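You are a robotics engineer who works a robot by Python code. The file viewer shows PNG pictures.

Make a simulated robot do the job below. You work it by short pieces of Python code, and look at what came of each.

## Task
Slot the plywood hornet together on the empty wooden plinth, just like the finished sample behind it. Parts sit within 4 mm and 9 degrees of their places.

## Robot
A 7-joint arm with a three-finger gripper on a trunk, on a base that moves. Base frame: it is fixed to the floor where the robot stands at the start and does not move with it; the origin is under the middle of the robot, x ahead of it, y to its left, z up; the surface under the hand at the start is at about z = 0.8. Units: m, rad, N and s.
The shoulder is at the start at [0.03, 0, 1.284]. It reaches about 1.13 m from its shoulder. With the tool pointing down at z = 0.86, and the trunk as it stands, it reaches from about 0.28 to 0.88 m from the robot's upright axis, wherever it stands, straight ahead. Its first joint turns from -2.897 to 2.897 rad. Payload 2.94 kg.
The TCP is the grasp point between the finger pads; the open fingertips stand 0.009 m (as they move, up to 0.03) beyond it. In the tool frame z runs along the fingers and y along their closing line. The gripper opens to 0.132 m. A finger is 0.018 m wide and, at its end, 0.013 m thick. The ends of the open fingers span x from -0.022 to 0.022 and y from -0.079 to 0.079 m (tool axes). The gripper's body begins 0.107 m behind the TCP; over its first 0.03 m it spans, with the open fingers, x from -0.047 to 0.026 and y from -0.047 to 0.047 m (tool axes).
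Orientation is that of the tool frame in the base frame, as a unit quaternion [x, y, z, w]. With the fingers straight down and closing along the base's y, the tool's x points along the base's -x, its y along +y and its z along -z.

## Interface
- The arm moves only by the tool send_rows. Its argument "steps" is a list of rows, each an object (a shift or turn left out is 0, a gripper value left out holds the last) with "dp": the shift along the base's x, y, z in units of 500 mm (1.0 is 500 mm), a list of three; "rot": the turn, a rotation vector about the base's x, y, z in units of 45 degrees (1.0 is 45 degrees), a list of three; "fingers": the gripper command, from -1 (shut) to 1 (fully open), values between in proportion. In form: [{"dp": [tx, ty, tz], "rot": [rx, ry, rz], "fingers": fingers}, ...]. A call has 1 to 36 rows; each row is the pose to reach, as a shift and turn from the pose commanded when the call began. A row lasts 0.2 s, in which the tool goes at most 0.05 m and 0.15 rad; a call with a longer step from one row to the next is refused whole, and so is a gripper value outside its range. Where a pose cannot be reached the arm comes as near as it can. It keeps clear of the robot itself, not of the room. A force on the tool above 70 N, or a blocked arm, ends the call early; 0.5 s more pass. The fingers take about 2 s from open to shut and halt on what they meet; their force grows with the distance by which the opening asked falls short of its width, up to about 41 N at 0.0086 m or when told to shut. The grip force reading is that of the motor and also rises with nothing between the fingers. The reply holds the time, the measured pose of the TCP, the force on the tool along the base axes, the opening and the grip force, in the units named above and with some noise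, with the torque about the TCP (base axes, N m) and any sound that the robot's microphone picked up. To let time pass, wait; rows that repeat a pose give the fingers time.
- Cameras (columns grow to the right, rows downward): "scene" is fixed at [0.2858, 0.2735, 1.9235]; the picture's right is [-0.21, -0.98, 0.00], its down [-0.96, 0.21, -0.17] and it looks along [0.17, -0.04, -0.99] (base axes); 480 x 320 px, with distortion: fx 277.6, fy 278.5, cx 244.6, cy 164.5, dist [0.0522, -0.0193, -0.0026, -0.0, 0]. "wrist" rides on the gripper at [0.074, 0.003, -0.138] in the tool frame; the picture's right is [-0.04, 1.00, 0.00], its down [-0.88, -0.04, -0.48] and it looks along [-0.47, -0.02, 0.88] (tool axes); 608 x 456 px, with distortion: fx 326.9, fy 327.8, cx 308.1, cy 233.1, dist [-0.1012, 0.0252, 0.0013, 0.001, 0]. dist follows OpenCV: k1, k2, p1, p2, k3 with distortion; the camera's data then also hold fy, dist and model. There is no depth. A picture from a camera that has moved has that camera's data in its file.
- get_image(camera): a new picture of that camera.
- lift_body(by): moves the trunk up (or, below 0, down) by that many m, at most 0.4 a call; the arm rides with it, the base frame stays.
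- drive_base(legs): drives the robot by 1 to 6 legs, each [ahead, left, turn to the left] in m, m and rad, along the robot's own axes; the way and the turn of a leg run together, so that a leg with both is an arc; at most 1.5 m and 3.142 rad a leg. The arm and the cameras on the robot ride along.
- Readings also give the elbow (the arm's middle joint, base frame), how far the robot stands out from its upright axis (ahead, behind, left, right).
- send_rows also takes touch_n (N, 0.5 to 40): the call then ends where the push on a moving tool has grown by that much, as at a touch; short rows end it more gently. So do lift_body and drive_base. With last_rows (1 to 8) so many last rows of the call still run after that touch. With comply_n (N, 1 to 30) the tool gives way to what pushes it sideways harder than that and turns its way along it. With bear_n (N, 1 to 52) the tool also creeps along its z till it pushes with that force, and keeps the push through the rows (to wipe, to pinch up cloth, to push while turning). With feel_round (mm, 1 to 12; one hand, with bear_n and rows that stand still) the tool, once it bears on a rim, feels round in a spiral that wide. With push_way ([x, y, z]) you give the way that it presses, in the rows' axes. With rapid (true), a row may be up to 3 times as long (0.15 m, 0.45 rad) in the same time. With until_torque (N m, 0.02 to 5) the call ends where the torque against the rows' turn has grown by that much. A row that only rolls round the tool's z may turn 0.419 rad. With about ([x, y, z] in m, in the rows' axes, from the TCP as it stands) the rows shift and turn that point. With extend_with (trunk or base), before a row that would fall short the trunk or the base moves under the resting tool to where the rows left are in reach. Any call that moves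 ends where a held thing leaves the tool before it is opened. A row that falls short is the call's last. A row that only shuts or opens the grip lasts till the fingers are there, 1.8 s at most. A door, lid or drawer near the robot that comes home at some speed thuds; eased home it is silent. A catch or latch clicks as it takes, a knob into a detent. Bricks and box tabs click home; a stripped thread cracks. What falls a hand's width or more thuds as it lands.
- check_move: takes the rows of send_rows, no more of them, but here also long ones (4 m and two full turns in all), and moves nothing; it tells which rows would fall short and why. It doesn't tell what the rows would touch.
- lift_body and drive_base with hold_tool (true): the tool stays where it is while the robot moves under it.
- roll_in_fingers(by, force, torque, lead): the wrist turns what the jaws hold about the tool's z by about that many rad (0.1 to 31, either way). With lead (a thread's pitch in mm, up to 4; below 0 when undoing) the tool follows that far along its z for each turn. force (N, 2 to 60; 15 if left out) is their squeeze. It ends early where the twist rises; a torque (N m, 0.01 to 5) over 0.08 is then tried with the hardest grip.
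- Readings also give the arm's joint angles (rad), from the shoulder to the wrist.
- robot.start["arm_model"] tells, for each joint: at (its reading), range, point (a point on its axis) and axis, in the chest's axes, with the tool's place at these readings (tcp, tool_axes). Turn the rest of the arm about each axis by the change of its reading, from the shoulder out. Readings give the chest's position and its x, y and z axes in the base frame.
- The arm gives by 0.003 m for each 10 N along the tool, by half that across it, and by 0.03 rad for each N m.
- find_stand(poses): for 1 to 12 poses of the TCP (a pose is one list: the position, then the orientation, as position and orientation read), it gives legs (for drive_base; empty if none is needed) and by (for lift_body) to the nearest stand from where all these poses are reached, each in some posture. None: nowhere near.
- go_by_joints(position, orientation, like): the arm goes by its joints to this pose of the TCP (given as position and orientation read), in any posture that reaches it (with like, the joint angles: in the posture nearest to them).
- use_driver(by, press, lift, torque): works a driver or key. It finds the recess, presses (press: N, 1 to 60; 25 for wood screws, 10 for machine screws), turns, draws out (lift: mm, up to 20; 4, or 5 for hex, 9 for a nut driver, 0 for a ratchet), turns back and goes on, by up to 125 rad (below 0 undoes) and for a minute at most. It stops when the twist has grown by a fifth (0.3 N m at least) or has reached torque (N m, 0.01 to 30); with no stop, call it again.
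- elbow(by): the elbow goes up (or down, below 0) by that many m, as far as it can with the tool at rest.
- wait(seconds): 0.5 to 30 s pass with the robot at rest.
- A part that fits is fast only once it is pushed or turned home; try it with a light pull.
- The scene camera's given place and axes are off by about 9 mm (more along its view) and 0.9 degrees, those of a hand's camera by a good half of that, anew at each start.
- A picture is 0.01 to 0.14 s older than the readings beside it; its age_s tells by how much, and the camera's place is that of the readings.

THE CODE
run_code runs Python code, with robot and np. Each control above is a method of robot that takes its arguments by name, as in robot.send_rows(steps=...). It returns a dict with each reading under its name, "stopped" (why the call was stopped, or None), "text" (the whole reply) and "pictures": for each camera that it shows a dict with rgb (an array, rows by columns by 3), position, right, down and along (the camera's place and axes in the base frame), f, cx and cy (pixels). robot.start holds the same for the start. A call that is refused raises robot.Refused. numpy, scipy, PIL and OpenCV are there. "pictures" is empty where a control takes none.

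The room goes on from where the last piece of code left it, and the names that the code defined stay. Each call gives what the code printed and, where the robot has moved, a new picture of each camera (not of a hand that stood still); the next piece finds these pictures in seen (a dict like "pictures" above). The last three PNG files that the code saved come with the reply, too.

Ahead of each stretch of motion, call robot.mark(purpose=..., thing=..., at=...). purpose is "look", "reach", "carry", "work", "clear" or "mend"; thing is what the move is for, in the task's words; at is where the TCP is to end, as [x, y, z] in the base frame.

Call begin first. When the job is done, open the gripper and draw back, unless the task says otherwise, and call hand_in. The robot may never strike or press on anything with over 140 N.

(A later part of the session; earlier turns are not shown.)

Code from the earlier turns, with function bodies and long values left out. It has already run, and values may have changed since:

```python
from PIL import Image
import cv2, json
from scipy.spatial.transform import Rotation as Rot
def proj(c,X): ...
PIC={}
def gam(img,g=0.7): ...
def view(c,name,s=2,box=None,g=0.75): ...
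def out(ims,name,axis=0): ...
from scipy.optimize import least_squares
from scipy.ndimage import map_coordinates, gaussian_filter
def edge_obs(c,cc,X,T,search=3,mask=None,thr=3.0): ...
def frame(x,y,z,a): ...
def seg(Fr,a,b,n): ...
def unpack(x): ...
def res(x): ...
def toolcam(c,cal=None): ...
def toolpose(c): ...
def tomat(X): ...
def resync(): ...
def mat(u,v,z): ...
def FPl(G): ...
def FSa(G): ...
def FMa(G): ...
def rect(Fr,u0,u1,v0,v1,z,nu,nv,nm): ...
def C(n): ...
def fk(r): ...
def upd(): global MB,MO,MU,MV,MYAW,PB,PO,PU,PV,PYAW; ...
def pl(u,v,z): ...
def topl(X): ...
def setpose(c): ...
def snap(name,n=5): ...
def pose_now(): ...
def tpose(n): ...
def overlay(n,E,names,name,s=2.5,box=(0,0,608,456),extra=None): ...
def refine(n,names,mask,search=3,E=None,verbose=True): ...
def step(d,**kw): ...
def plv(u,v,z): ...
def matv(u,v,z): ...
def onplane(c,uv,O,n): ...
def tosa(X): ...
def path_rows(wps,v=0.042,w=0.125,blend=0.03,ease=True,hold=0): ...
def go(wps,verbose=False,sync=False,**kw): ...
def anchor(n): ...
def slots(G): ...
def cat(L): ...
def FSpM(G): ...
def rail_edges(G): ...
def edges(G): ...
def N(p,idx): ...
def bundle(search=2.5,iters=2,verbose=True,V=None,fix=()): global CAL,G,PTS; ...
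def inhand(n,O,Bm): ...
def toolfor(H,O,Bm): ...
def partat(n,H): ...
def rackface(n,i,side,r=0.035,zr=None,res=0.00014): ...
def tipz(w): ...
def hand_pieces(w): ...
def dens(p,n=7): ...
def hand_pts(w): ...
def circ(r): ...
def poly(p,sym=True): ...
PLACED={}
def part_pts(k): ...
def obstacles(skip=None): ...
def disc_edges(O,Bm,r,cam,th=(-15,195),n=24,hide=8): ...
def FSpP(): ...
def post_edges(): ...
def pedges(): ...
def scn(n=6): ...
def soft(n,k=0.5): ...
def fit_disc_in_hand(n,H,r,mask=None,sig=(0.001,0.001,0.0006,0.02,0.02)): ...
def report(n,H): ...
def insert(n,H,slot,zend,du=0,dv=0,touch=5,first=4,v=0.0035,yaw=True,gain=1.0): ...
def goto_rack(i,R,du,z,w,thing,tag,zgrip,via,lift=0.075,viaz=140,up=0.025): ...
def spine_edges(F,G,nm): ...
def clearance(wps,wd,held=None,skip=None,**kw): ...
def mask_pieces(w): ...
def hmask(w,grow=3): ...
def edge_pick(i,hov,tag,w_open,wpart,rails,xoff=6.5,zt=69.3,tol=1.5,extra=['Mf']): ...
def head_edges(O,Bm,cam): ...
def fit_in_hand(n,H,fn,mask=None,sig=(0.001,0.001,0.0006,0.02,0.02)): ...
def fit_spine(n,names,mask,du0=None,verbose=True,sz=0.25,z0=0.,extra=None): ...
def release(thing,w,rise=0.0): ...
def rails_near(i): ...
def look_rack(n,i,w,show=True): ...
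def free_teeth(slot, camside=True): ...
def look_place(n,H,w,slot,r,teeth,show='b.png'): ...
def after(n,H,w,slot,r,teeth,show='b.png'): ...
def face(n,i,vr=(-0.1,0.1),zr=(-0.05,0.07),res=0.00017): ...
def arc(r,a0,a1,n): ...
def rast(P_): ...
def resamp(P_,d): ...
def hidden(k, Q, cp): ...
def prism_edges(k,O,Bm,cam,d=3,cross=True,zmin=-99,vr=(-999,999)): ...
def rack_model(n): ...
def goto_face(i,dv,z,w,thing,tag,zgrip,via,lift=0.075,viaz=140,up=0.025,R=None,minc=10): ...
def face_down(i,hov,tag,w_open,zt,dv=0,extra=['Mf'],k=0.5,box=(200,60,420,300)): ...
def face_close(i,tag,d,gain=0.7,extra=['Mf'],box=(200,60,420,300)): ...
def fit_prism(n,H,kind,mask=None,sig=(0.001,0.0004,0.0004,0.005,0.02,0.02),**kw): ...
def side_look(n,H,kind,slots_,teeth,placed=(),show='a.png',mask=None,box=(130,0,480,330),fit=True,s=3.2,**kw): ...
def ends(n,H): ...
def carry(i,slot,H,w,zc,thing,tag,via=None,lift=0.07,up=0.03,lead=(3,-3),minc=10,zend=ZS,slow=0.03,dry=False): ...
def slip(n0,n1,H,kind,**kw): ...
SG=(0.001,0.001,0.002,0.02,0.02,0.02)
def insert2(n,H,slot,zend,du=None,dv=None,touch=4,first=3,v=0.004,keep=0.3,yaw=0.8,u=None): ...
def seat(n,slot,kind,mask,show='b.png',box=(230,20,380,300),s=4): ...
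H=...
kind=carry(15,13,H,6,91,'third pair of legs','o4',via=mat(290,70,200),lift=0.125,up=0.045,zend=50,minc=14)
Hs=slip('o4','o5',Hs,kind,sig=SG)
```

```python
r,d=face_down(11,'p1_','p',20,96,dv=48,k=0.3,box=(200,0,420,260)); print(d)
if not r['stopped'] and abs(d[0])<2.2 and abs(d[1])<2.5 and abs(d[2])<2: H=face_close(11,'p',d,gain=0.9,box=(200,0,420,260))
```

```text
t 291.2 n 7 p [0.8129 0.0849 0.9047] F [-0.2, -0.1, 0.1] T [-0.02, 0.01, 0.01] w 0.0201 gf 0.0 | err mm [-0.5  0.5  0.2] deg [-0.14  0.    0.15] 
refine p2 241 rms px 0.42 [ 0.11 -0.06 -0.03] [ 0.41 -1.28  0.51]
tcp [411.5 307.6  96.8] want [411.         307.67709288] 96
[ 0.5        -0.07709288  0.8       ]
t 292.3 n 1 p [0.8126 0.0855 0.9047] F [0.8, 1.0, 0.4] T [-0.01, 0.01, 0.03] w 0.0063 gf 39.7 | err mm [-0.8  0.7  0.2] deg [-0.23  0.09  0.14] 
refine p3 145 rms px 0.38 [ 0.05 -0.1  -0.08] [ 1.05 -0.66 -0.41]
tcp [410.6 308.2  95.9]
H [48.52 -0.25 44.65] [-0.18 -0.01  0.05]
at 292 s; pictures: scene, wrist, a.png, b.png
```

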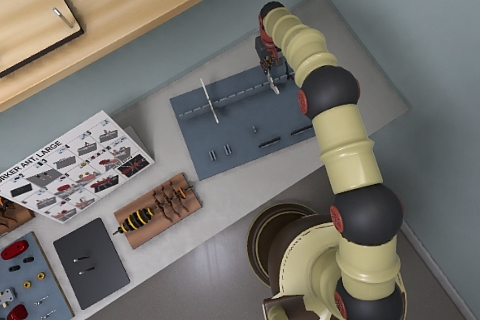

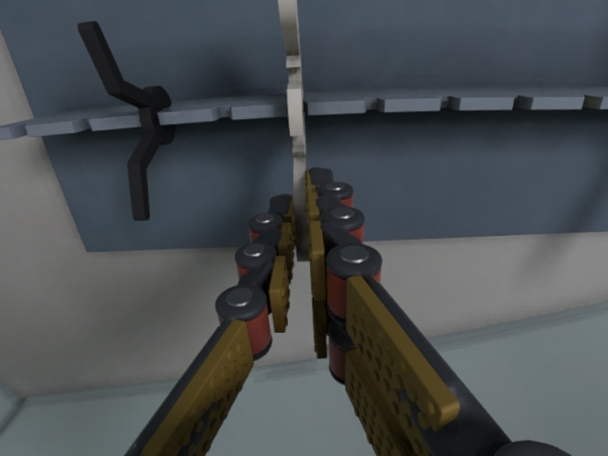

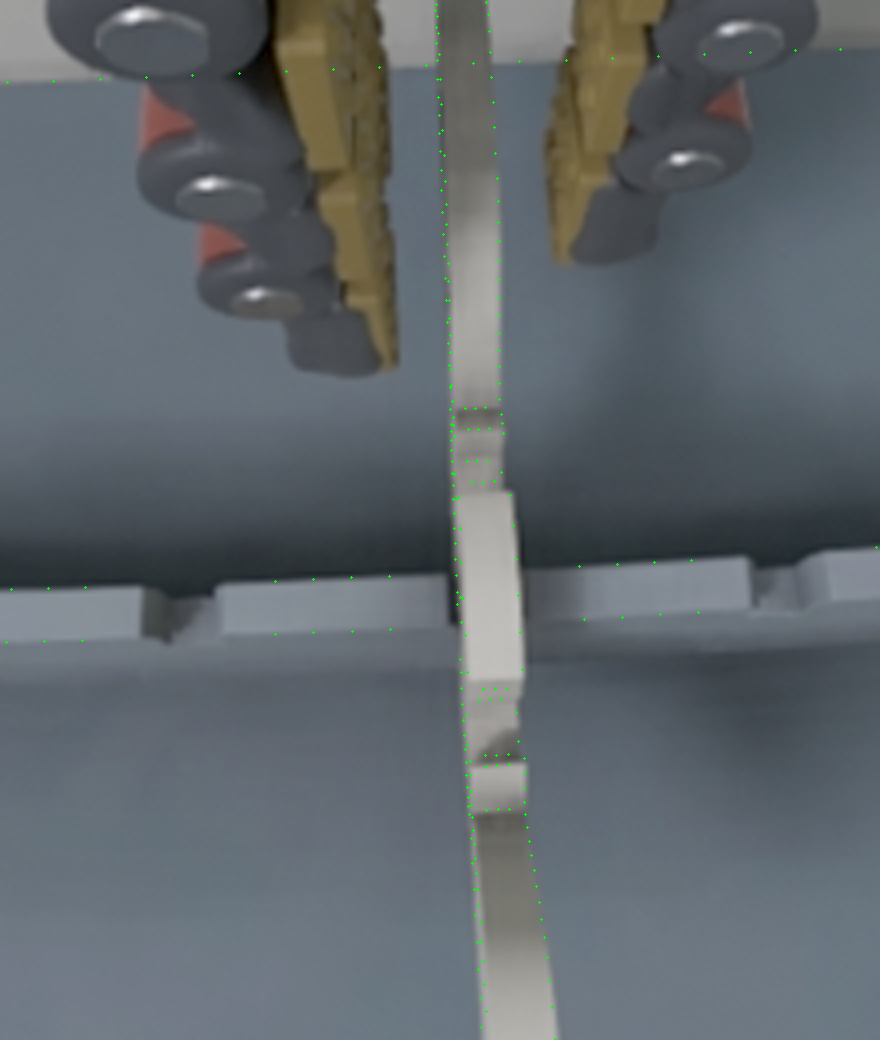

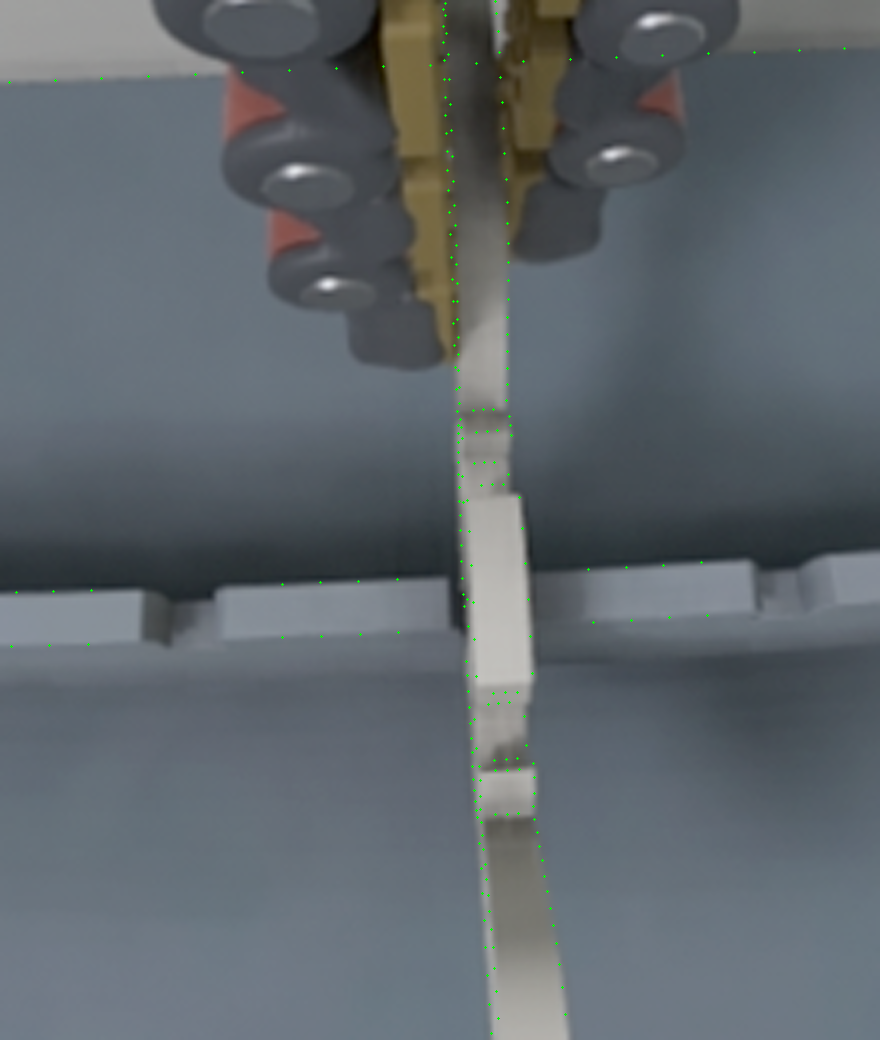

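```python
soft('p3',0.5)
kind=carry(11,10,H,6,91,'small wings','p4',via=mat(240,115,190),lift=0.08,up=0.035,zend=46,minc=12)
Hs=slip('p3','p4',H,kind,sig=SG)
side_look('p4',Hs,kind,[12,15],[14],placed=[6,7,8,9,11,13],fit=False,box=(130,0,480,300)); print(topl(tpose('p4')[0]))
```

```text
[(24, 6), (26, 0), (30, 1), (38, 1), (51, 4), (69, 29), (86, 47), (89, 63), (92, 85), (103, 106), (97, 98), (76, 89), (70, 80), (72, 80), (84, 90), (108, 107), (107, 74), (91, 48), (80, 35), (75, 30), (72, 27), (66, 21), (56, 14), (48, 9), (43, 4), (41, 2)]
t 298.0 n 26 p [0.4244 0.5965 0.9615] F [0.6, 0.5, 0.3] T [0.02, 0.01, -0.03] w 0.0063 gf 40.1 | err mm [-0.8  1.   0.8] deg [-0.   -0.24 -0.08] 
in-hand shift mm [-0.06 -0.33  0.96] deg [-1.73 -0.33 -0.01] 203 299
in-hand shift mm [ 0.11 -0.87  1.38] deg [-2.78 -0.28 -0.16] 229 306
refine p4 60 rms px 0.18 [ 0.01  0.04 -0.01] [-0.25 -0.3   0.96]
p4 spine shift [0.1  0.23 0.54] inliers 276 of 360 452
part at [42.  -1.1 93.9] deg [-2.6  -0.66 -0.27]
[ 41.6  48.1 137.3]
at 298 s; pictures: scene, wrist, a.png
```

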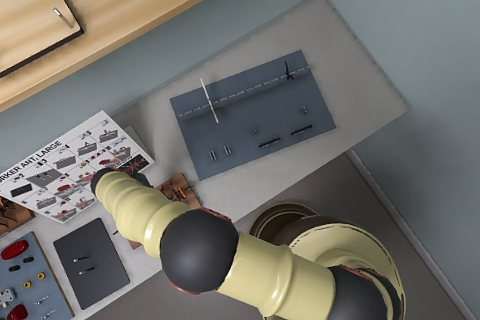

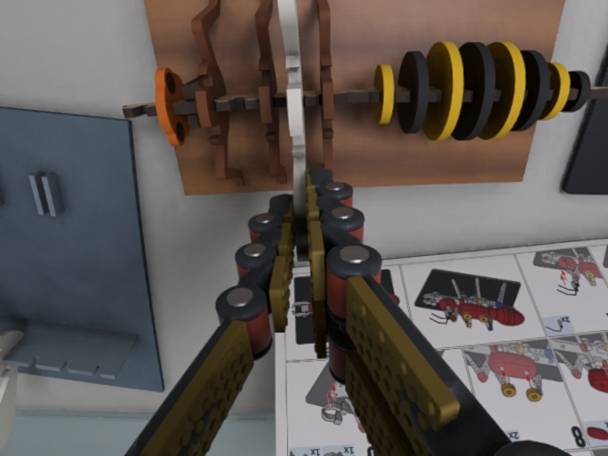

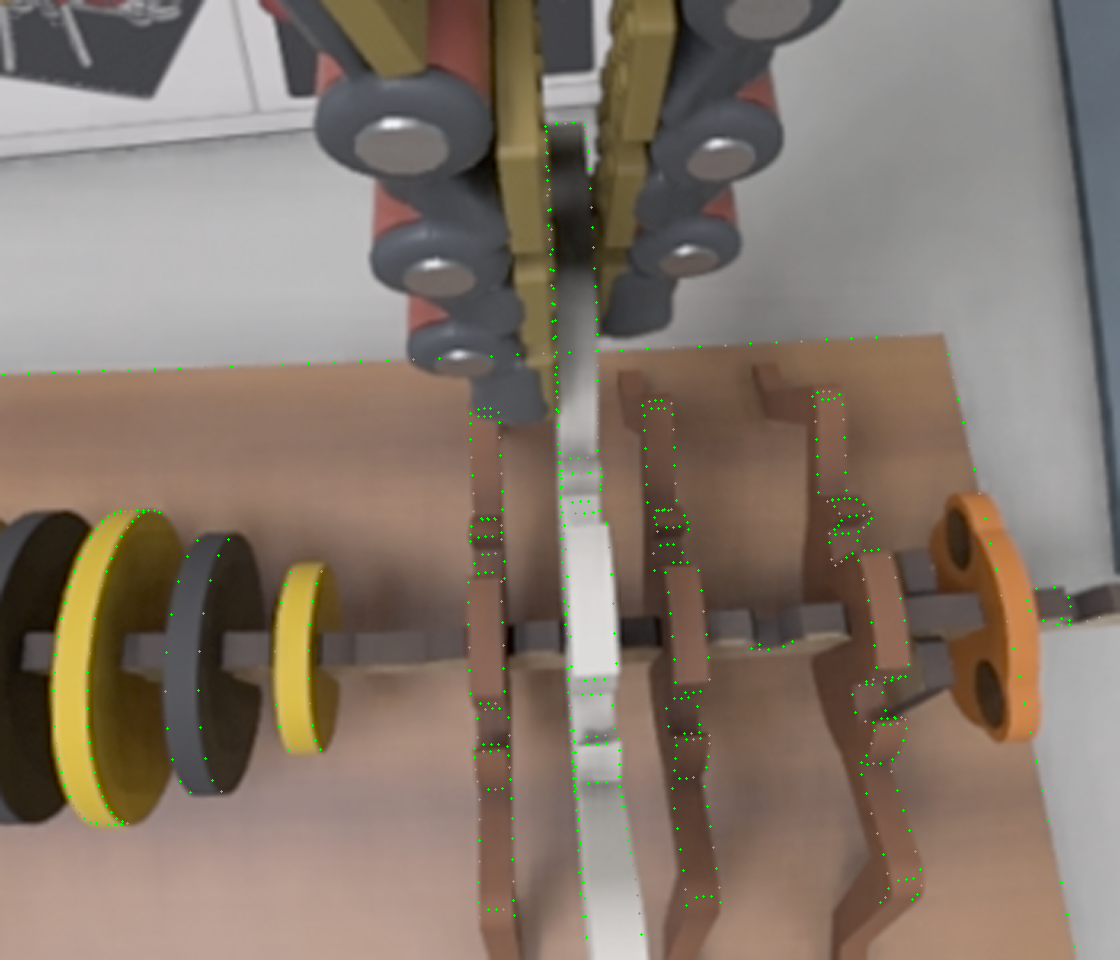

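```python
def strips_cmp(ns,box=(270,0,325,275),s=4):
    return np.concatenate([cv2.resize(gam(PIC[n]['rgb'][box[1]:box[3],box[0]:box[2]],0.7)[::-1,::-1].copy(),None,fx=s,fy=s,interpolation=cv2.INTER_CUBIC) for n in ns],1)
def marks(n,H,pts,search=2.5):
    t=toolcam(PIC[n]); O,Bm=H[0],H[1].as_matrix(); o=[]
    for v,z in pts:
        X=np.array([(x,v,z) for x in (-1,0,1)])/1000@Bm.T+O
        uv,nn,ok=edge_obs(PIC[n],t,X,np.tile(Bm[:,0],(3,1)),search=search,thr=1); o.append(uv[:,1].mean()-proj(t,X)[:,1].mean())
    return np.round(o,2)
PT=[(-23.5,10),(-19.6,16.3),(-11.3,5.2),(-10.2,23.2),(10.2,23.2),(18.5,5.2),(18.9,17),(23.5,10),(66,41)]
for n in ('p3','p4'): print(n,marks(n,H,PT))
Image.fromarray(strips_cmp(['p3','p4'])).save('a.png')
```

```text
p3 [-0.54  1.55  1.01 -0.45 -1.08 -0.44 -0.08  0.69  0.22]
p4 [-0.37  1.59 -1.32 -0.42 -0.96 -0.51  0.35  2.1   0.11]
at 298 s; pictures: a.png
```

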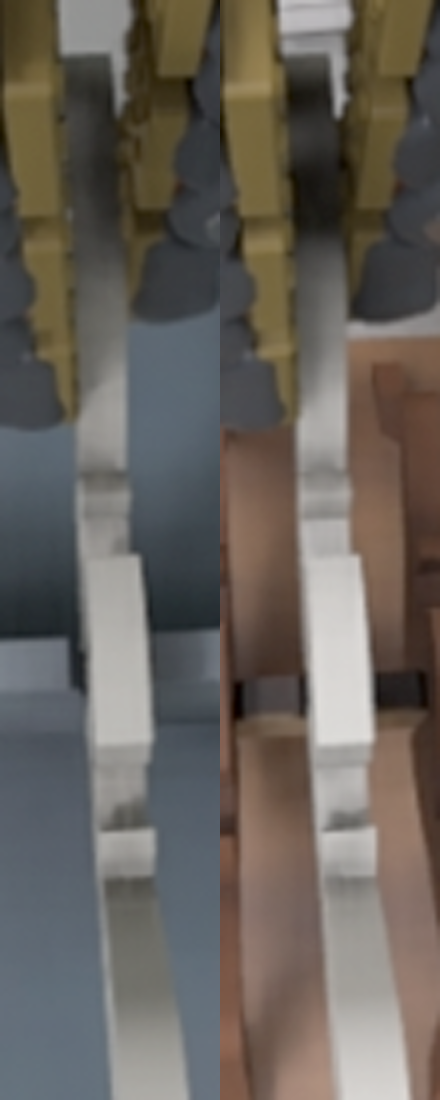

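```python
def flat(n,H,kind,**kw): return fit_prism(n,H,kind,sig=(0.001,1e-6,1e-6,1e-6,0.008,0.02),**kw)
Hs=flat('p4',H,kind); report('p4',Hs)
r=insert2('p4',Hs,10,46.3,du=0.1,dv=0.2,touch=4)
snap('p5'); print(marks('p5',H,PT)); side_look('p5',Hs,kind,[12,15],[14],placed=[6,7,8,9,11,13],fit=False,box=(130,0,480,300)); print(topl(tpose('p5')[0]))
```

```text
in-hand shift mm [ 0.12 -0.    0.  ] deg [-0.   -0.46  0.06] 219 299
part at [42.1 -0.2 92.5] deg [ 0.18 -0.52 -0.03]
correction [0.71 0.65] expected drift [ 0.29 -0.25] down -45.7
t 300.9 n 13 p [0.4253 0.5973 0.917 ] F [0.2, 0.6, -0.6] T [0.02, 0.0, 0.03] w 0.0063 gf 39.8 | err mm [-0.8  2.2  2. ] deg [-0.16 -0.14 -0.01] 
[-0.46  1.58 -1.23 -0.47 -0.8  -0.43 -1.3  -0.04  0.21]
refine p5 56 rms px 0.21 [ 0.01  0.04 -0.06] [-0.19 -0.22  0.18]
p5 spine shift [-0.82  0.38  0.71] inliers 247 of 325 463
part at [41.8  0.8 47.4] deg [ 0.04 -0.63 -0.01]
[41.1 49.3 92.1]
at 301 s; pictures: scene, wrist, a.png
```

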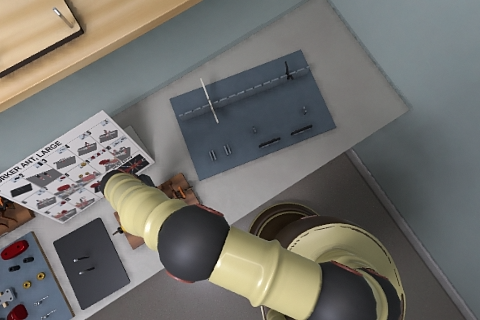

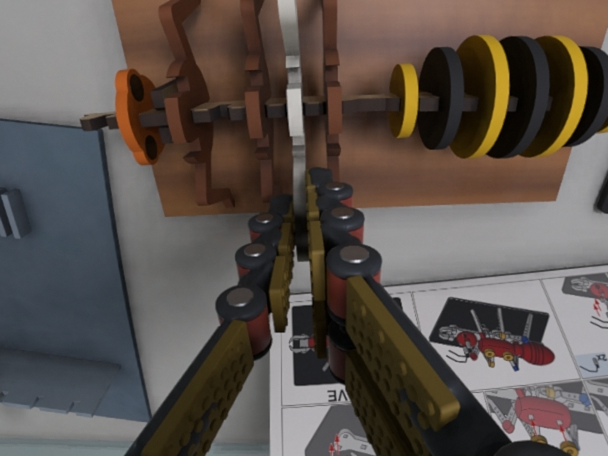

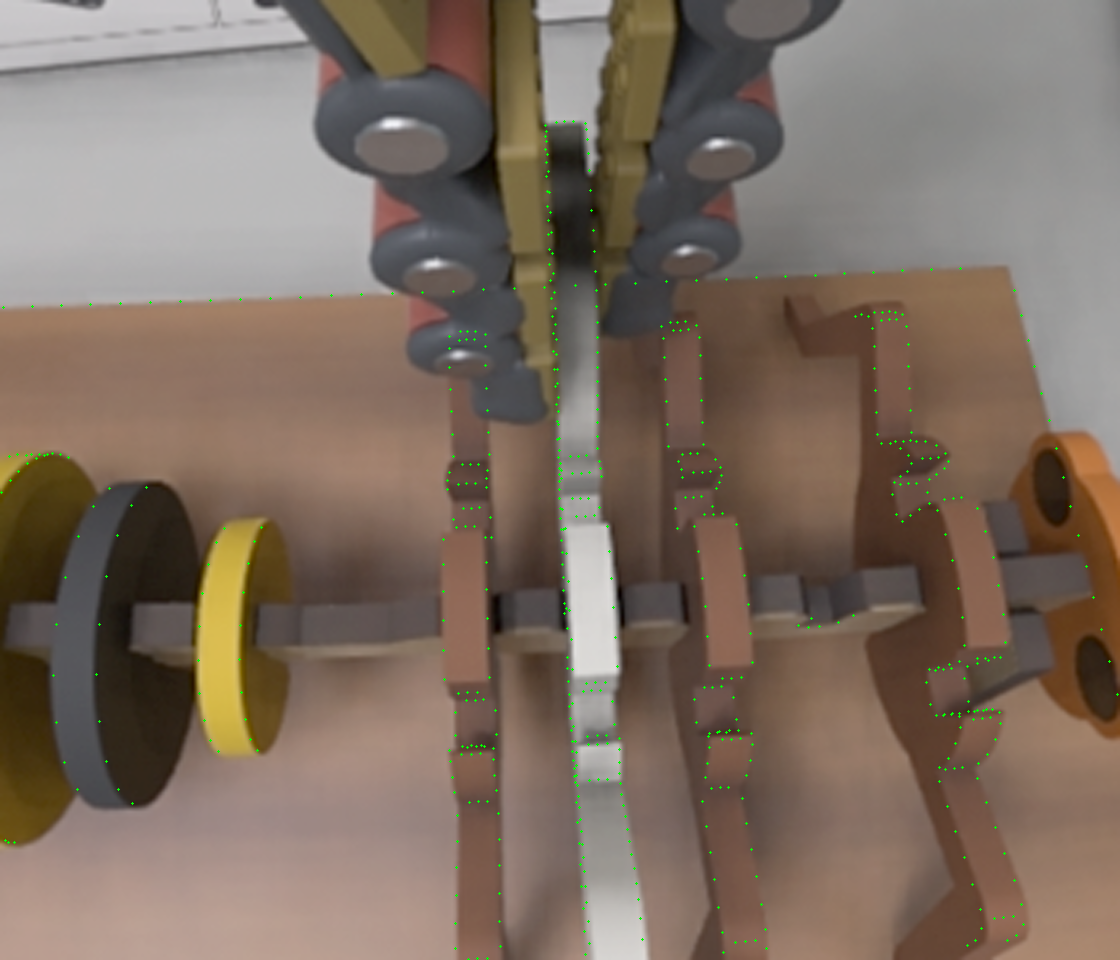

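```python
PLACED[10]=kind
release('small wings',14)
snap('p6'); side_look('p6',None,kind,[12,15],[14],placed=[6,7,8,9,10,11,13],mask=hmask(14),show='b.png',box=(130,0,480,300))
goto_face(4,52,143,20,'large wings','q1',97.5,via=mat(0,165,170),lift=0.06,up=0.025)
look_rack('q1',4,20)
```

```text
t 301.9 n 1 p [0.4252 0.5973 0.917 ] F [0.1, -0.1, 0.0] T [0.03, 0.0, 0.01] w 0.0139 gf 0.2 | err mm [-0.9  2.2  2. ] deg [-0.15 -0.21 -0.01] ['mean force: [-0.1, -0.19, -0.13]']
refine p6 54 rms px 0.35 [ 0.01  0.08 -0.06] [-0.14 -0.2   0.29]
p6 spine shift [-0.11  0.32  0.63] inliers 278 of 395 604
[6, 6, 14, 31, 48, 82, 102, 104, 87, 73, 68, 49, 37, 27, 19, 14, 12] [6, 6, 14, 31, 48, 82, 102, 104, 87, 73, 68, 49, 37, 27, 19, 14, 12]
t 305.7 n 17 p [0.7765 0.341  0.9513] F [0.2, 0.2, -0.3] T [0.01, 0.02, 0.01] w 0.0199 gf 0.2 | err mm [-0.4  0.2 -0.3] deg [-0.05  0.07 -0.19] 
refine q1 265 rms px 0.31 [ 0.13 -0.08  0.04] [ 0.57 -0.83 -0.46]
tcp [152.3 312.  142.4]
at 306 s; pictures: scene, wrist, b.png, a.png
```

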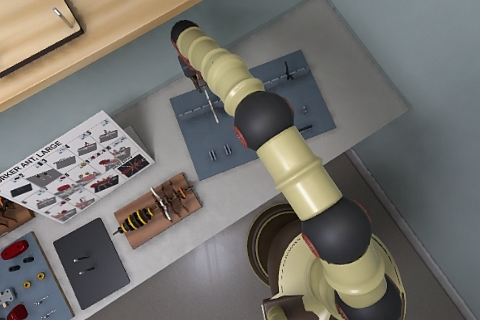

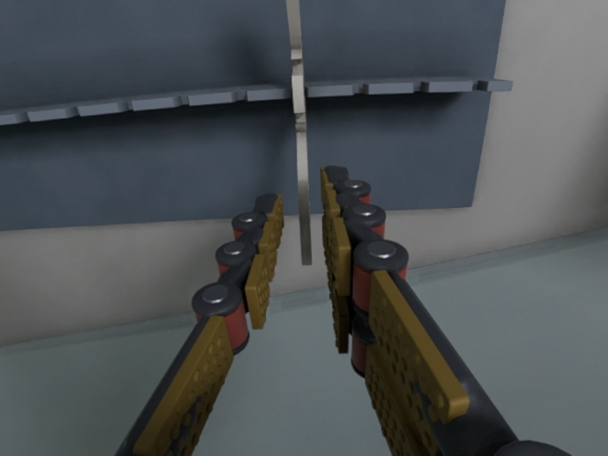

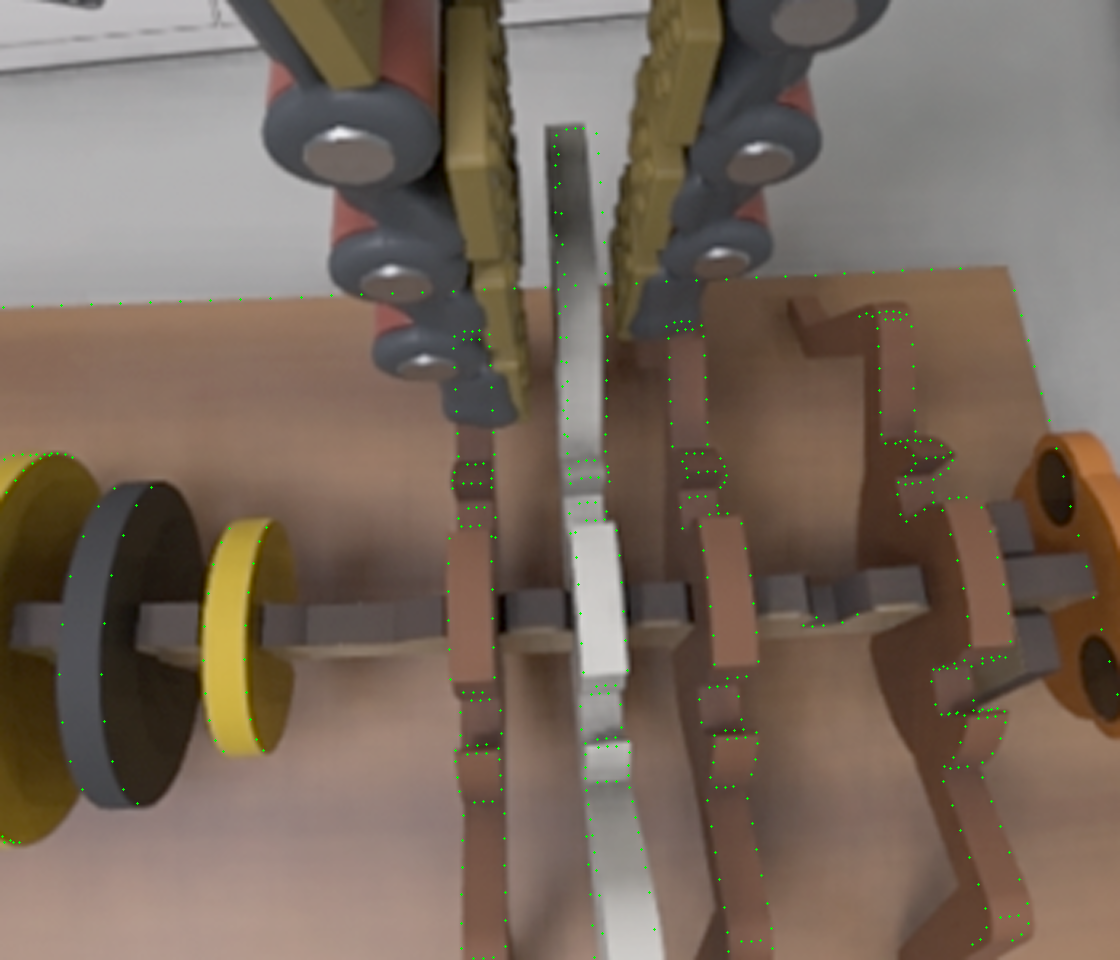

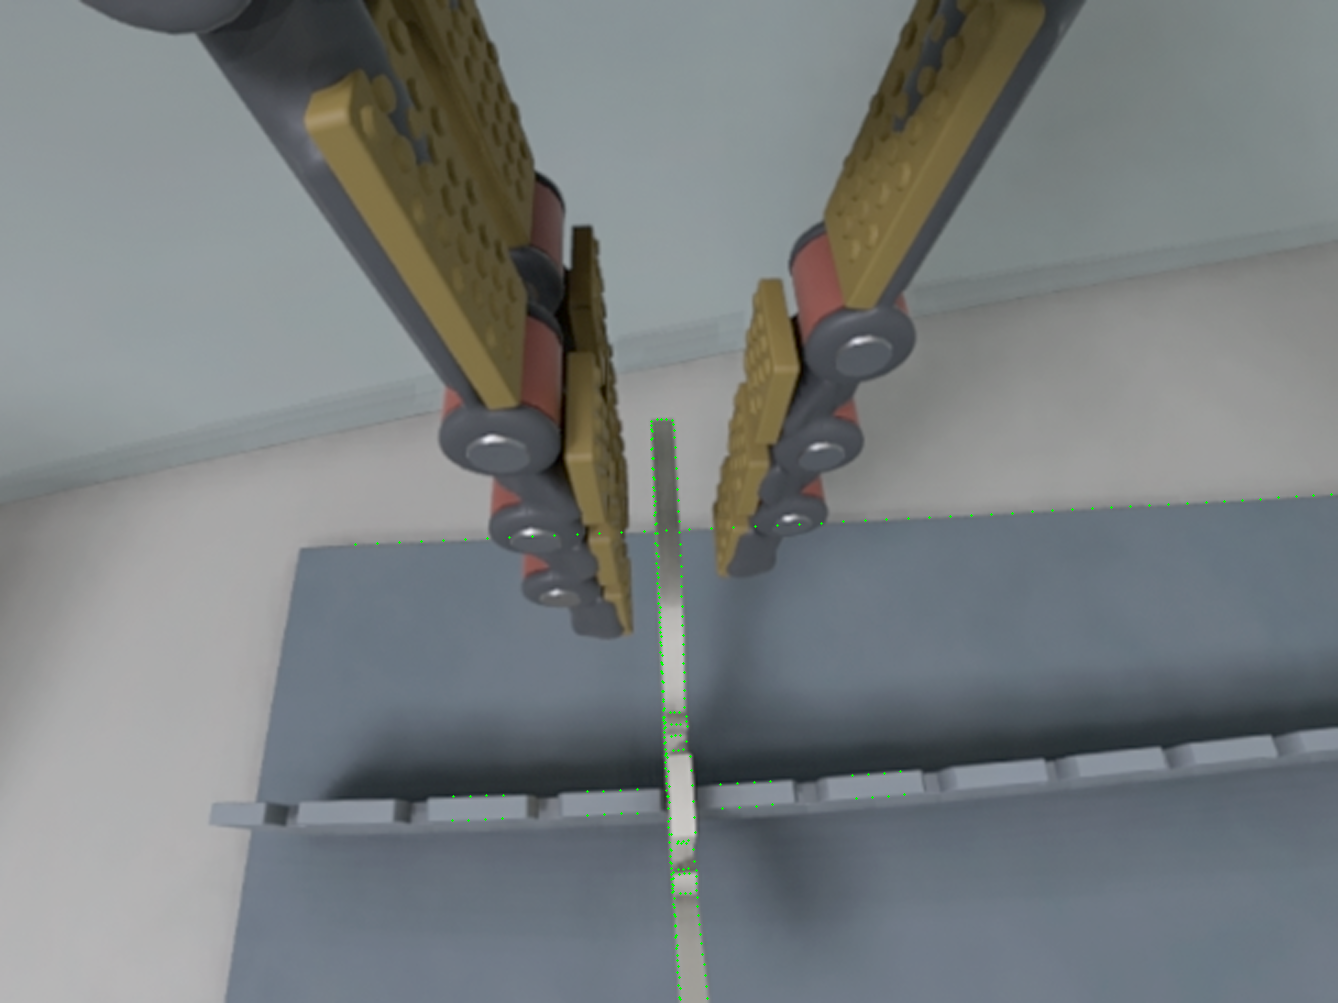

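```python
r,d=face_down(4,'q1','q',20,97.5,dv=52,k=0.3,box=(200,0,420,320)); print(d)
if not r['stopped'] and abs(d[0])<2.2 and abs(d[1])<2.5 and abs(d[2])<2: H=face_close(4,'q',d,gain=0.9,box=(200,0,420,320))
```

```text
t 308.1 n 9 p [0.7751 0.3407 0.9069] F [0.2, 0.1, 0.1] T [0.0, 0.0, -0.02] w 0.0199 gf 0.1 | err mm [-1.8 -0.1  0.8] deg [-0.07  0.09 -0.18] 
refine q2 250 rms px 0.4 [ 0.2  -0.18  0.05] [ 0.92 -0.19 -1.1 ]
tcp [151.7 311.3  97.5] want [152.         311.67709288] 97.5
[-0.3        -0.37709288  0.        ]
t 309.3 n 1 p [0.7754 0.3404 0.9065] F [-0.6, 1.0, -0.8] T [0.01, -0.02, 0.03] w 0.0063 gf 39.8 | err mm [-1.5 -0.4  0.4] deg [-0.17  0.17 -0.11] ['mean force: [0.37, -0.08, 0.17]']
refine q3 164 rms px 0.45 [ 0.24 -0.12  0.05] [ 1.02 -0.5  -0.76]
tcp [152.2 311.4  97.4]
H [51.71  0.09 46.14] [ 0.08 -0.04 -0.06]
at 309 s; pictures: scene, wrist, a.png, b.png
```

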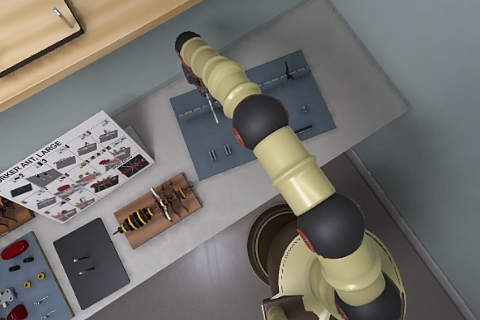

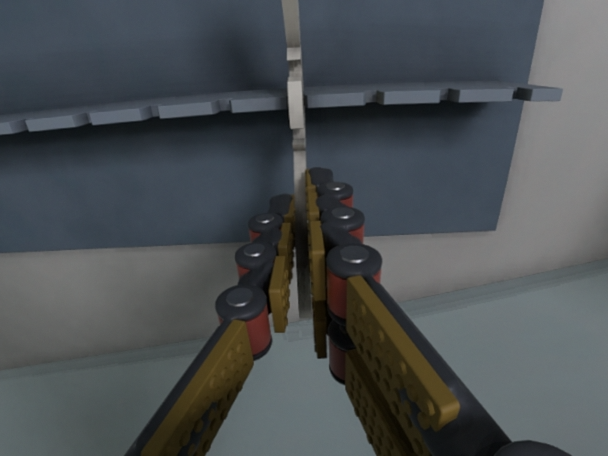

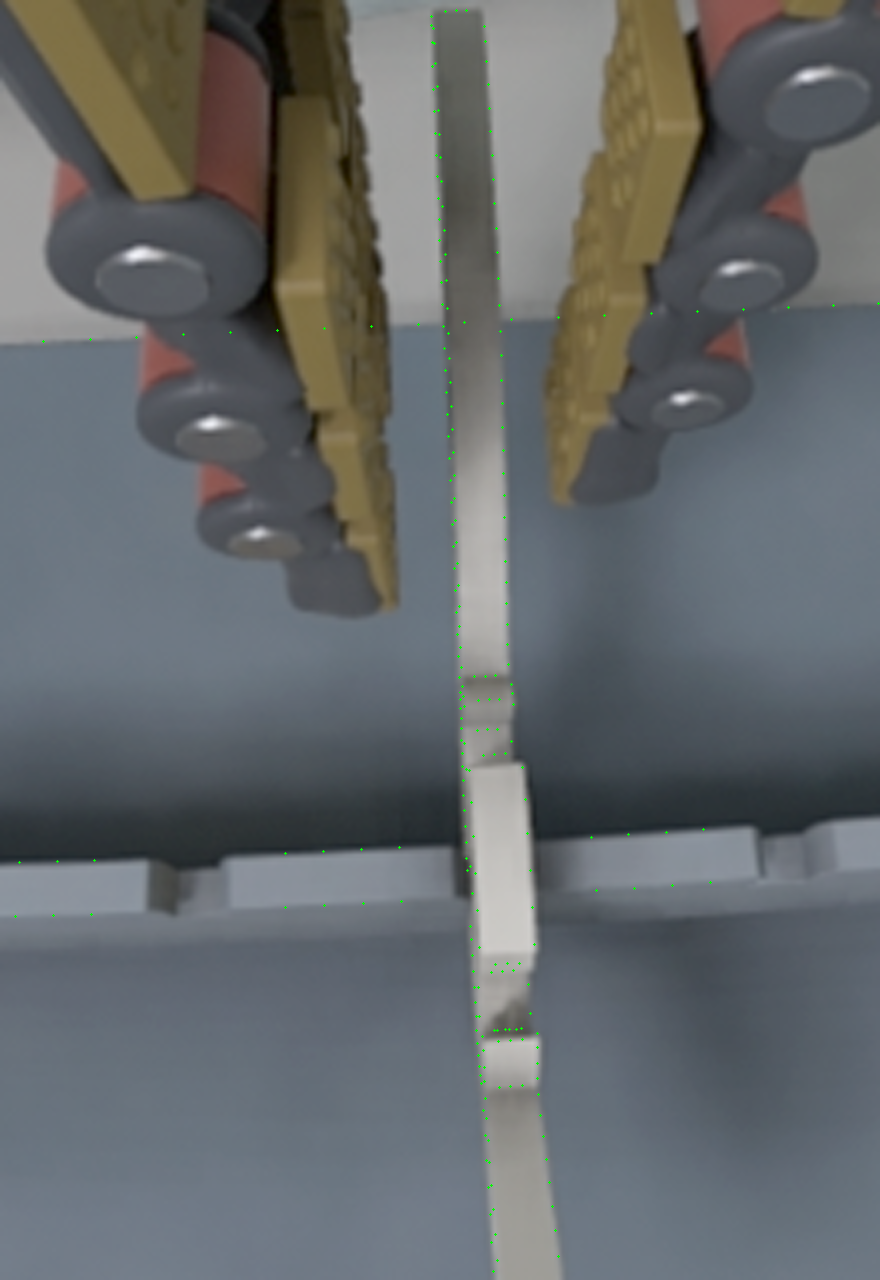

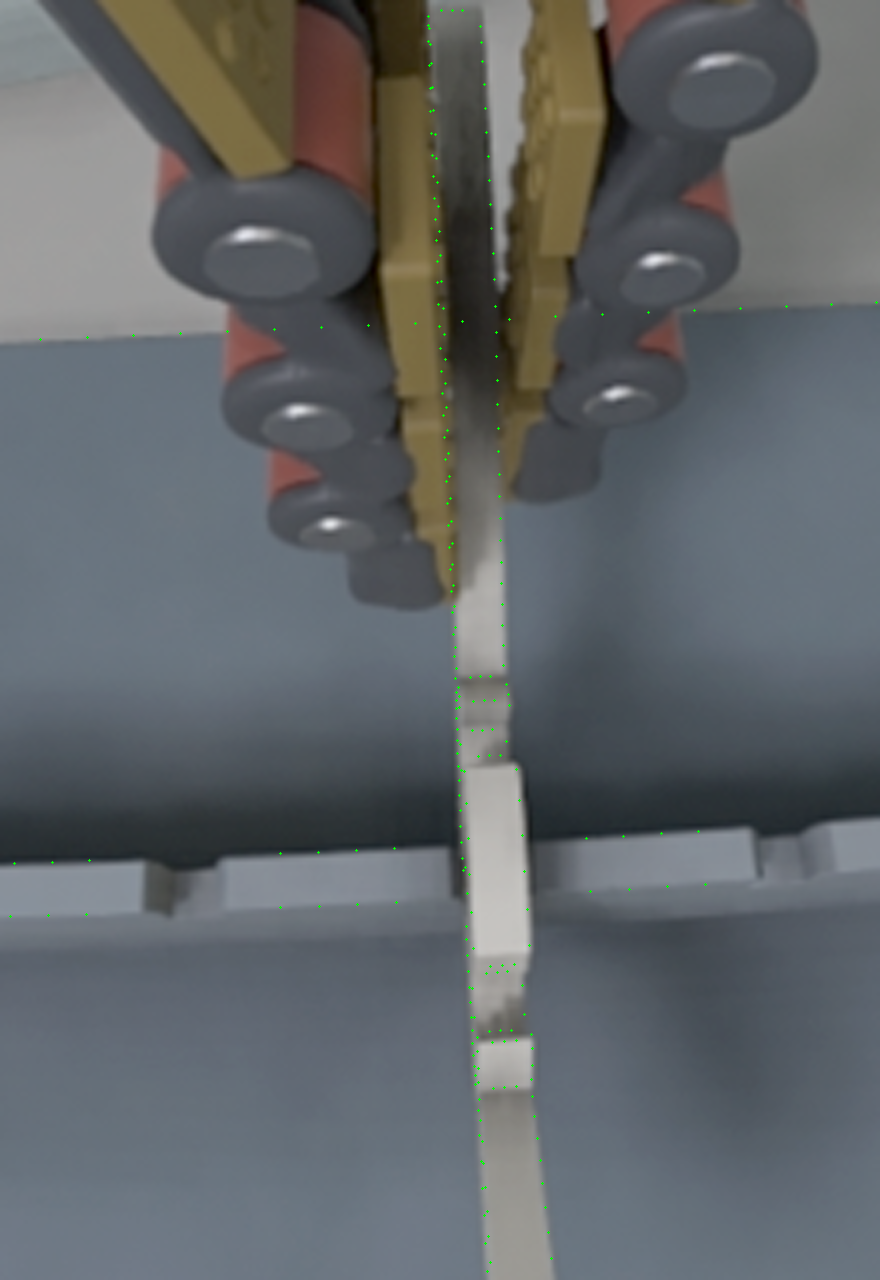

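```python
soft('q3',0.5)
kind=carry(4,12,H,6,91,'large wings','q4',via=mat(20,175,180),lift=0.075,up=0.035,zend=46,minc=12)
PT=[(-23.5,10),(-19.6,16.3),(-10.2,23.2),(10.2,23.2),(18.5,5.2),(93,55)]
for n in ('q3','q4'): print(n,marks(n,H,PT))
Hs=flat('q4',H,kind)
side_look('q4',Hs,kind,[15],[14],placed=[6,7,8,9,11,13],fit=False,box=(130,0,480,330)); print(topl(tpose('q4')[0]))
```

```text
[(28, 6), (30, 0), (34, 0), (42, 0), (57, 7), (77, 31), (84, 47), (85, 66), (89, 90), (103, 106), (126, 86), (106, 59), (84, 39), (63, 28), (52, 22), (40, 15), (32, 10), (27, 4), (26, 2)]
t 313.4 n 19 p [0.4399 0.5628 0.9617] F [-0.2, 0.6, 0.0] T [-0.01, -0.01, -0.01] w 0.0063 gf 40.5 | err mm [-0.4  0.5 -0.5] deg [-0.26  0.04 -0.02] 
q3 [-0.98  2.12  0.07 -0.72 -0.49  2.2 ]
q4 [ 2.4   5.36 -0.21 -1.94  1.09  0.1 ]
in-hand shift mm [0.21 0.   0.  ] deg [ 0.   -0.5  -0.31] 251 391
refine q4 59 rms px 0.25 [ 0.07  0.06 -0.02] [-0.47  0.16  0.33]
q4 spine shift [-0.04  0.45  0.45] inliers 257 of 338 419
part at [78.1 -0.5 90.9] deg [-0.15 -0.65 -0.35]
[ 78.   51.4 136.9]
at 313 s; pictures: scene, wrist, a.png
```

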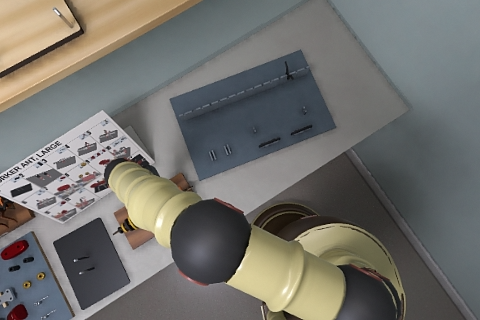

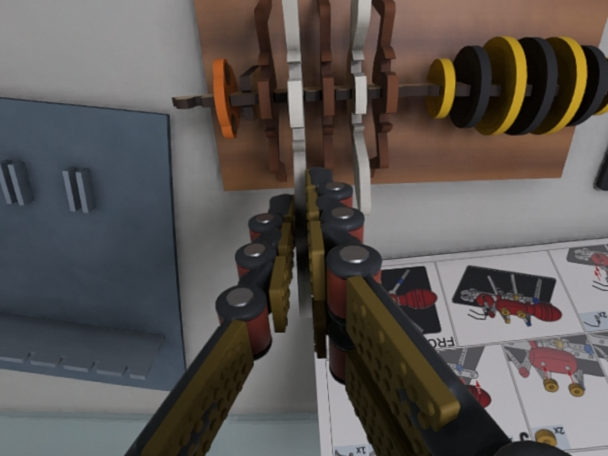

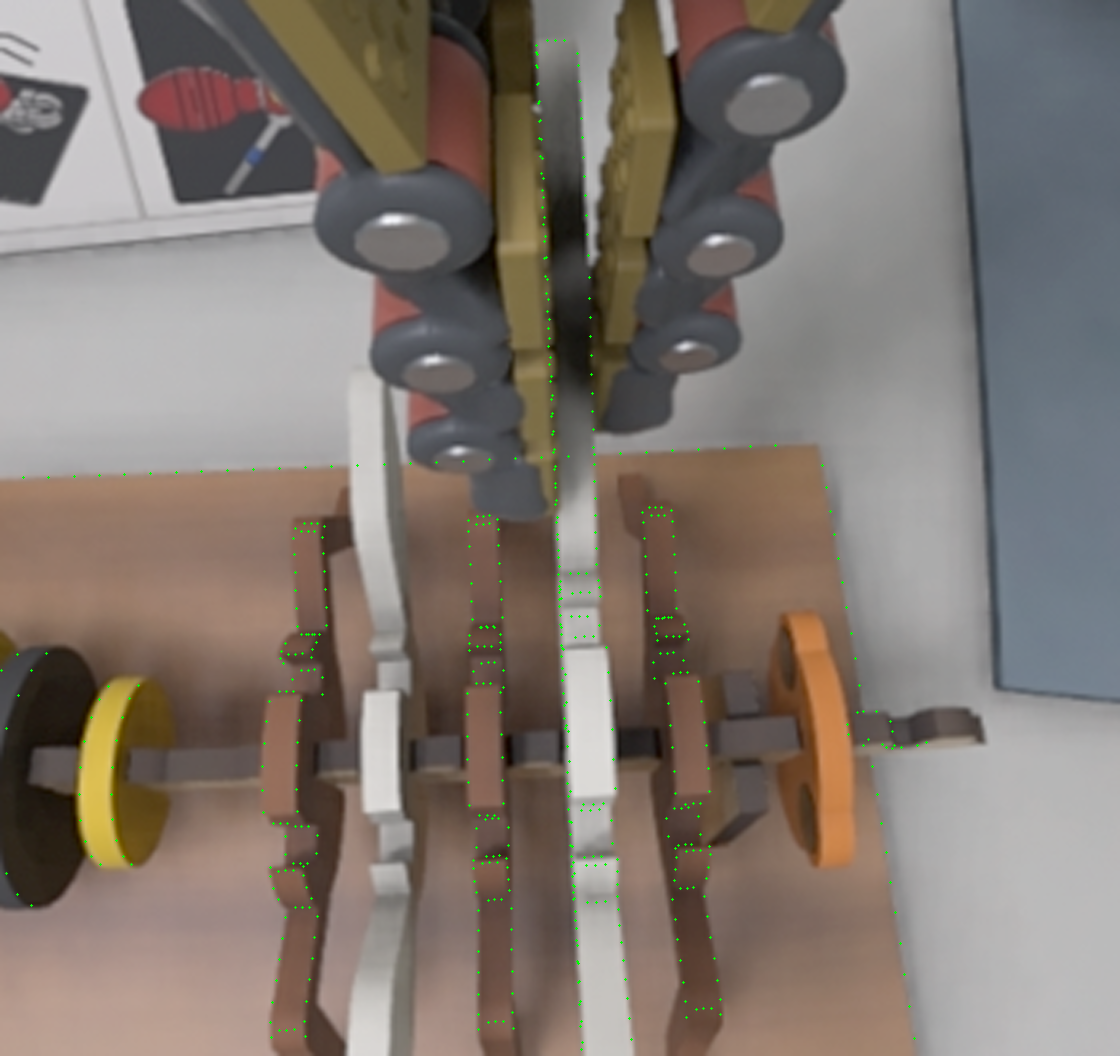

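```python
a=strips_cmp(['q3','q4'],box=(275,20,325,170),s=7); b=strips_cmp(['q3','q4'],box=(280,190,330,340),s=7)
out([a,b],'a.png',1)
def prof(n,H,vs):
    t=toolcam(PIC[n]); g=PIC[n]['rgb'].astype(float).mean(2)
    ys=np.arange(30,335,0.25); xs=np.interp(ys,*proj(t,H[1].apply(np.array([(0,v,20) for v in np.linspace(-50,130,30)])/1000)+H[0])[:,::-1].T)
    p=np.mean([map_coordinates(g,[ys,xs+o],order=3) for o in (-2,-1,0,1,2)],0); d=np.gradient(np.log(p),ys)
    from scipy.signal import find_peaks
    k,_=find_peaks(np.abs(d),height=0.025,distance=6); return [(float(ys[i]),round(float(d[i]),2)) for i in k if ys[i]<165 or ys[i]>305]
print(prof('q3',H,0)); print(prof('q4',H,0))
```

```text
[(32.75, -0.03), (42.75, -0.04), (45.0, -0.05), (47.25, 0.28), (50.75, 0.04), (56.75, 0.03), (59.75, -0.55), (61.75, 0.06), (66.75, 0.17), (70.75, 0.09), (72.75, -0.03), (76.5, 0.04), (80.5, 0.16), (127.75, -0.36), (130.0, 0.04), (133.0, 0.09), (138.0, -0.13), (139.75, 0.08), (142.25, 0.04), (144.25, -0.08), (148.25, -0.09), (150.5, 0.27), (155.5, 0.04), (306.0, 0.04), (309.75, 0.07), (313.5, 0.05), (317.75, 0.09), (319.25, 0.1), (324.75, 0.03)]
[(44.5, -0.05), (48.0, -0.07), (50.5, 0.14), (52.75, 0.05), (54.75, 0.04), (59.0, 0.04), (61.25, -0.47), (63.75, 0.19), (68.5, 0.08), (77.75, -0.12), (80.25, 0.28), (125.0, 0.04), (126.75, -0.52), (128.5, 0.37), (139.5, -0.33), (142.25, 0.11), (144.75, -0.03), (147.5, -0.08), (149.25, -0.08), (151.5, 0.15), (155.5, 0.06), (157.25, 0.04), (159.5, 0.03), (310.25, 0.05), (312.5, 0.04), (317.5, -0.11)]
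at 313 s; pictures: a.png
```

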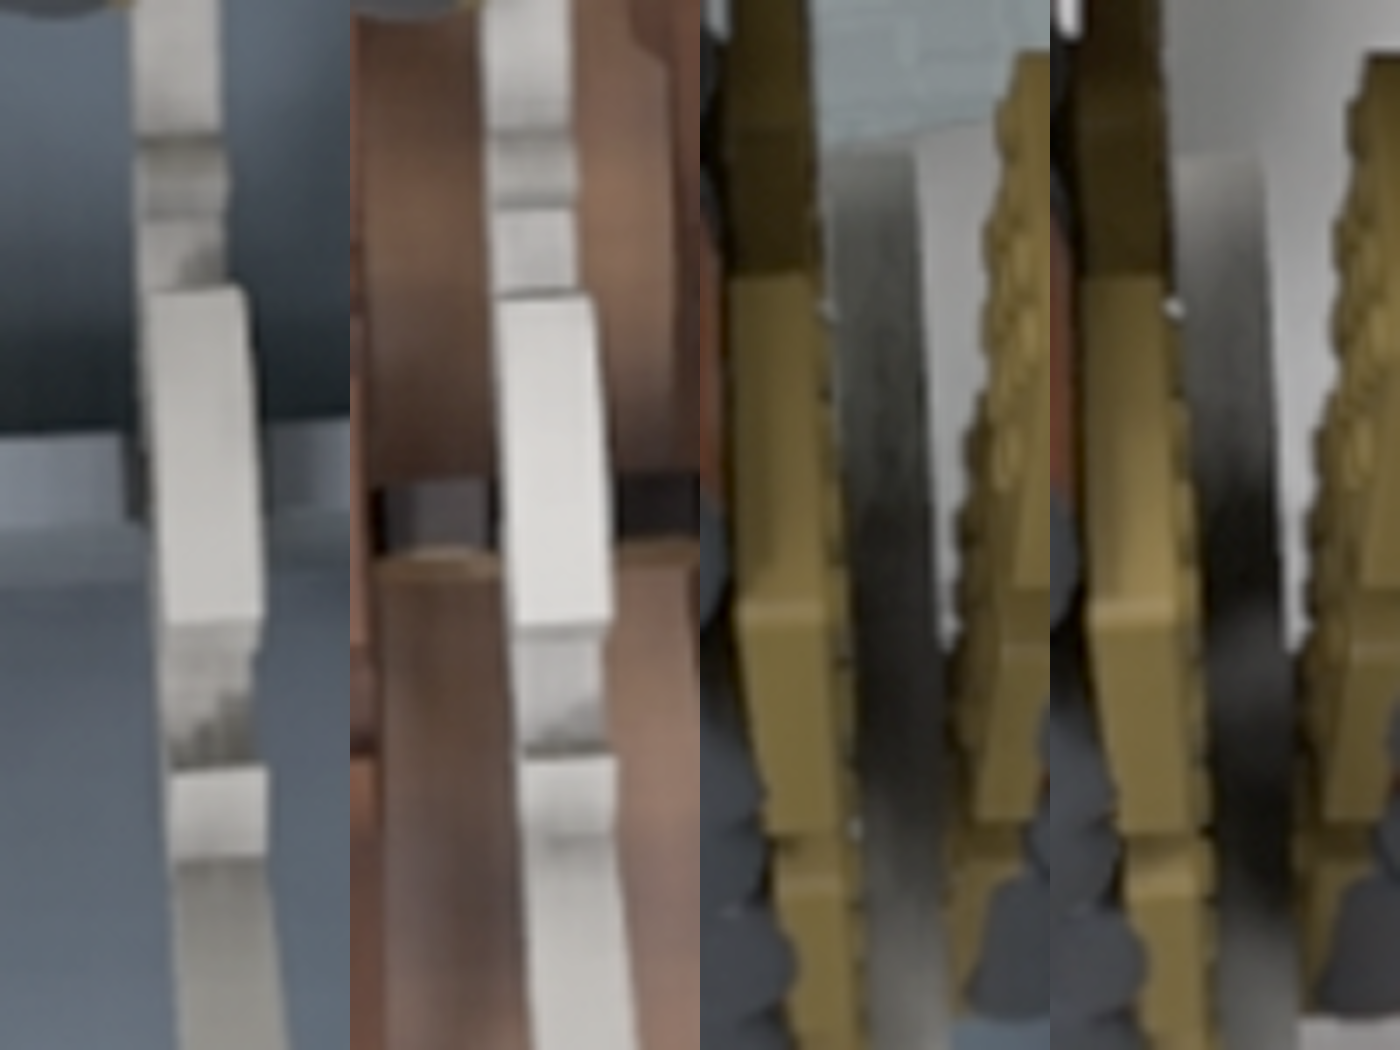

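```python
t=toolcam(PIC['q4'])
F_=np.array([(-23.5,10),(-19.6,16.3),(-10.2,23.2),(10.2,23.2),(18.5,5.2),(23.5,10),(93,55)]); dy=np.array([3.25,1.5,-0.25,-1.0,1.5,1.0,-1.0]); sg=np.array([0.6,0.25,0.3,0.4,0.5,0.5,0.8])
def HH(H,x): return H[0]+H[1].apply([0,x[0]/1000,x[1]/1000]),H[1]*Rot.from_rotvec([np.radians(x[2]),0,0])
def py(H,F_): return proj(t,H[1].apply(np.c_[np.zeros(len(F_)),F_]/1000)+H[0])[:,1]
sol=least_squares(lambda x:(py(HH(H,x),F_)-py(H,F_)-dy)/sg,np.zeros(3)); x=sol.x
print(x.round(2),(sol.fun*sg).round(2),np.sqrt(np.diag(np.linalg.inv(sol.jac.T@sol.jac))).round(2))
th=np.radians(x[2]); print('centre of turn',(-x[1]/th).round(1),(x[0]/th).round(1))
Hq=HH(H,x); Hs=flat('q4',Hq,kind); report('q4',Hs)
overlay('q4',{'d':prism_edges(kind,*[partat('q4',Hs)[0],partat('q4',Hs)[1].as_matrix()],C('q4')['position'])},['d'],'a.png',4,(250,0,360,330))
```

```text
[ 1.69 -4.04  3.87] [-0.33  0.15  0.03 -0.14 -0.17 -0.34  0.54] [0.19 0.56 0.57]
centre of turn 59.9 25.1
in-hand shift mm [0.32 0.   0.  ] deg [ 0.   -0.45 -0.15] 258 390
part at [78.2  1.2 86.9] deg [ 3.71 -0.59 -0.2 ]
at 313 s; pictures: a.png
```

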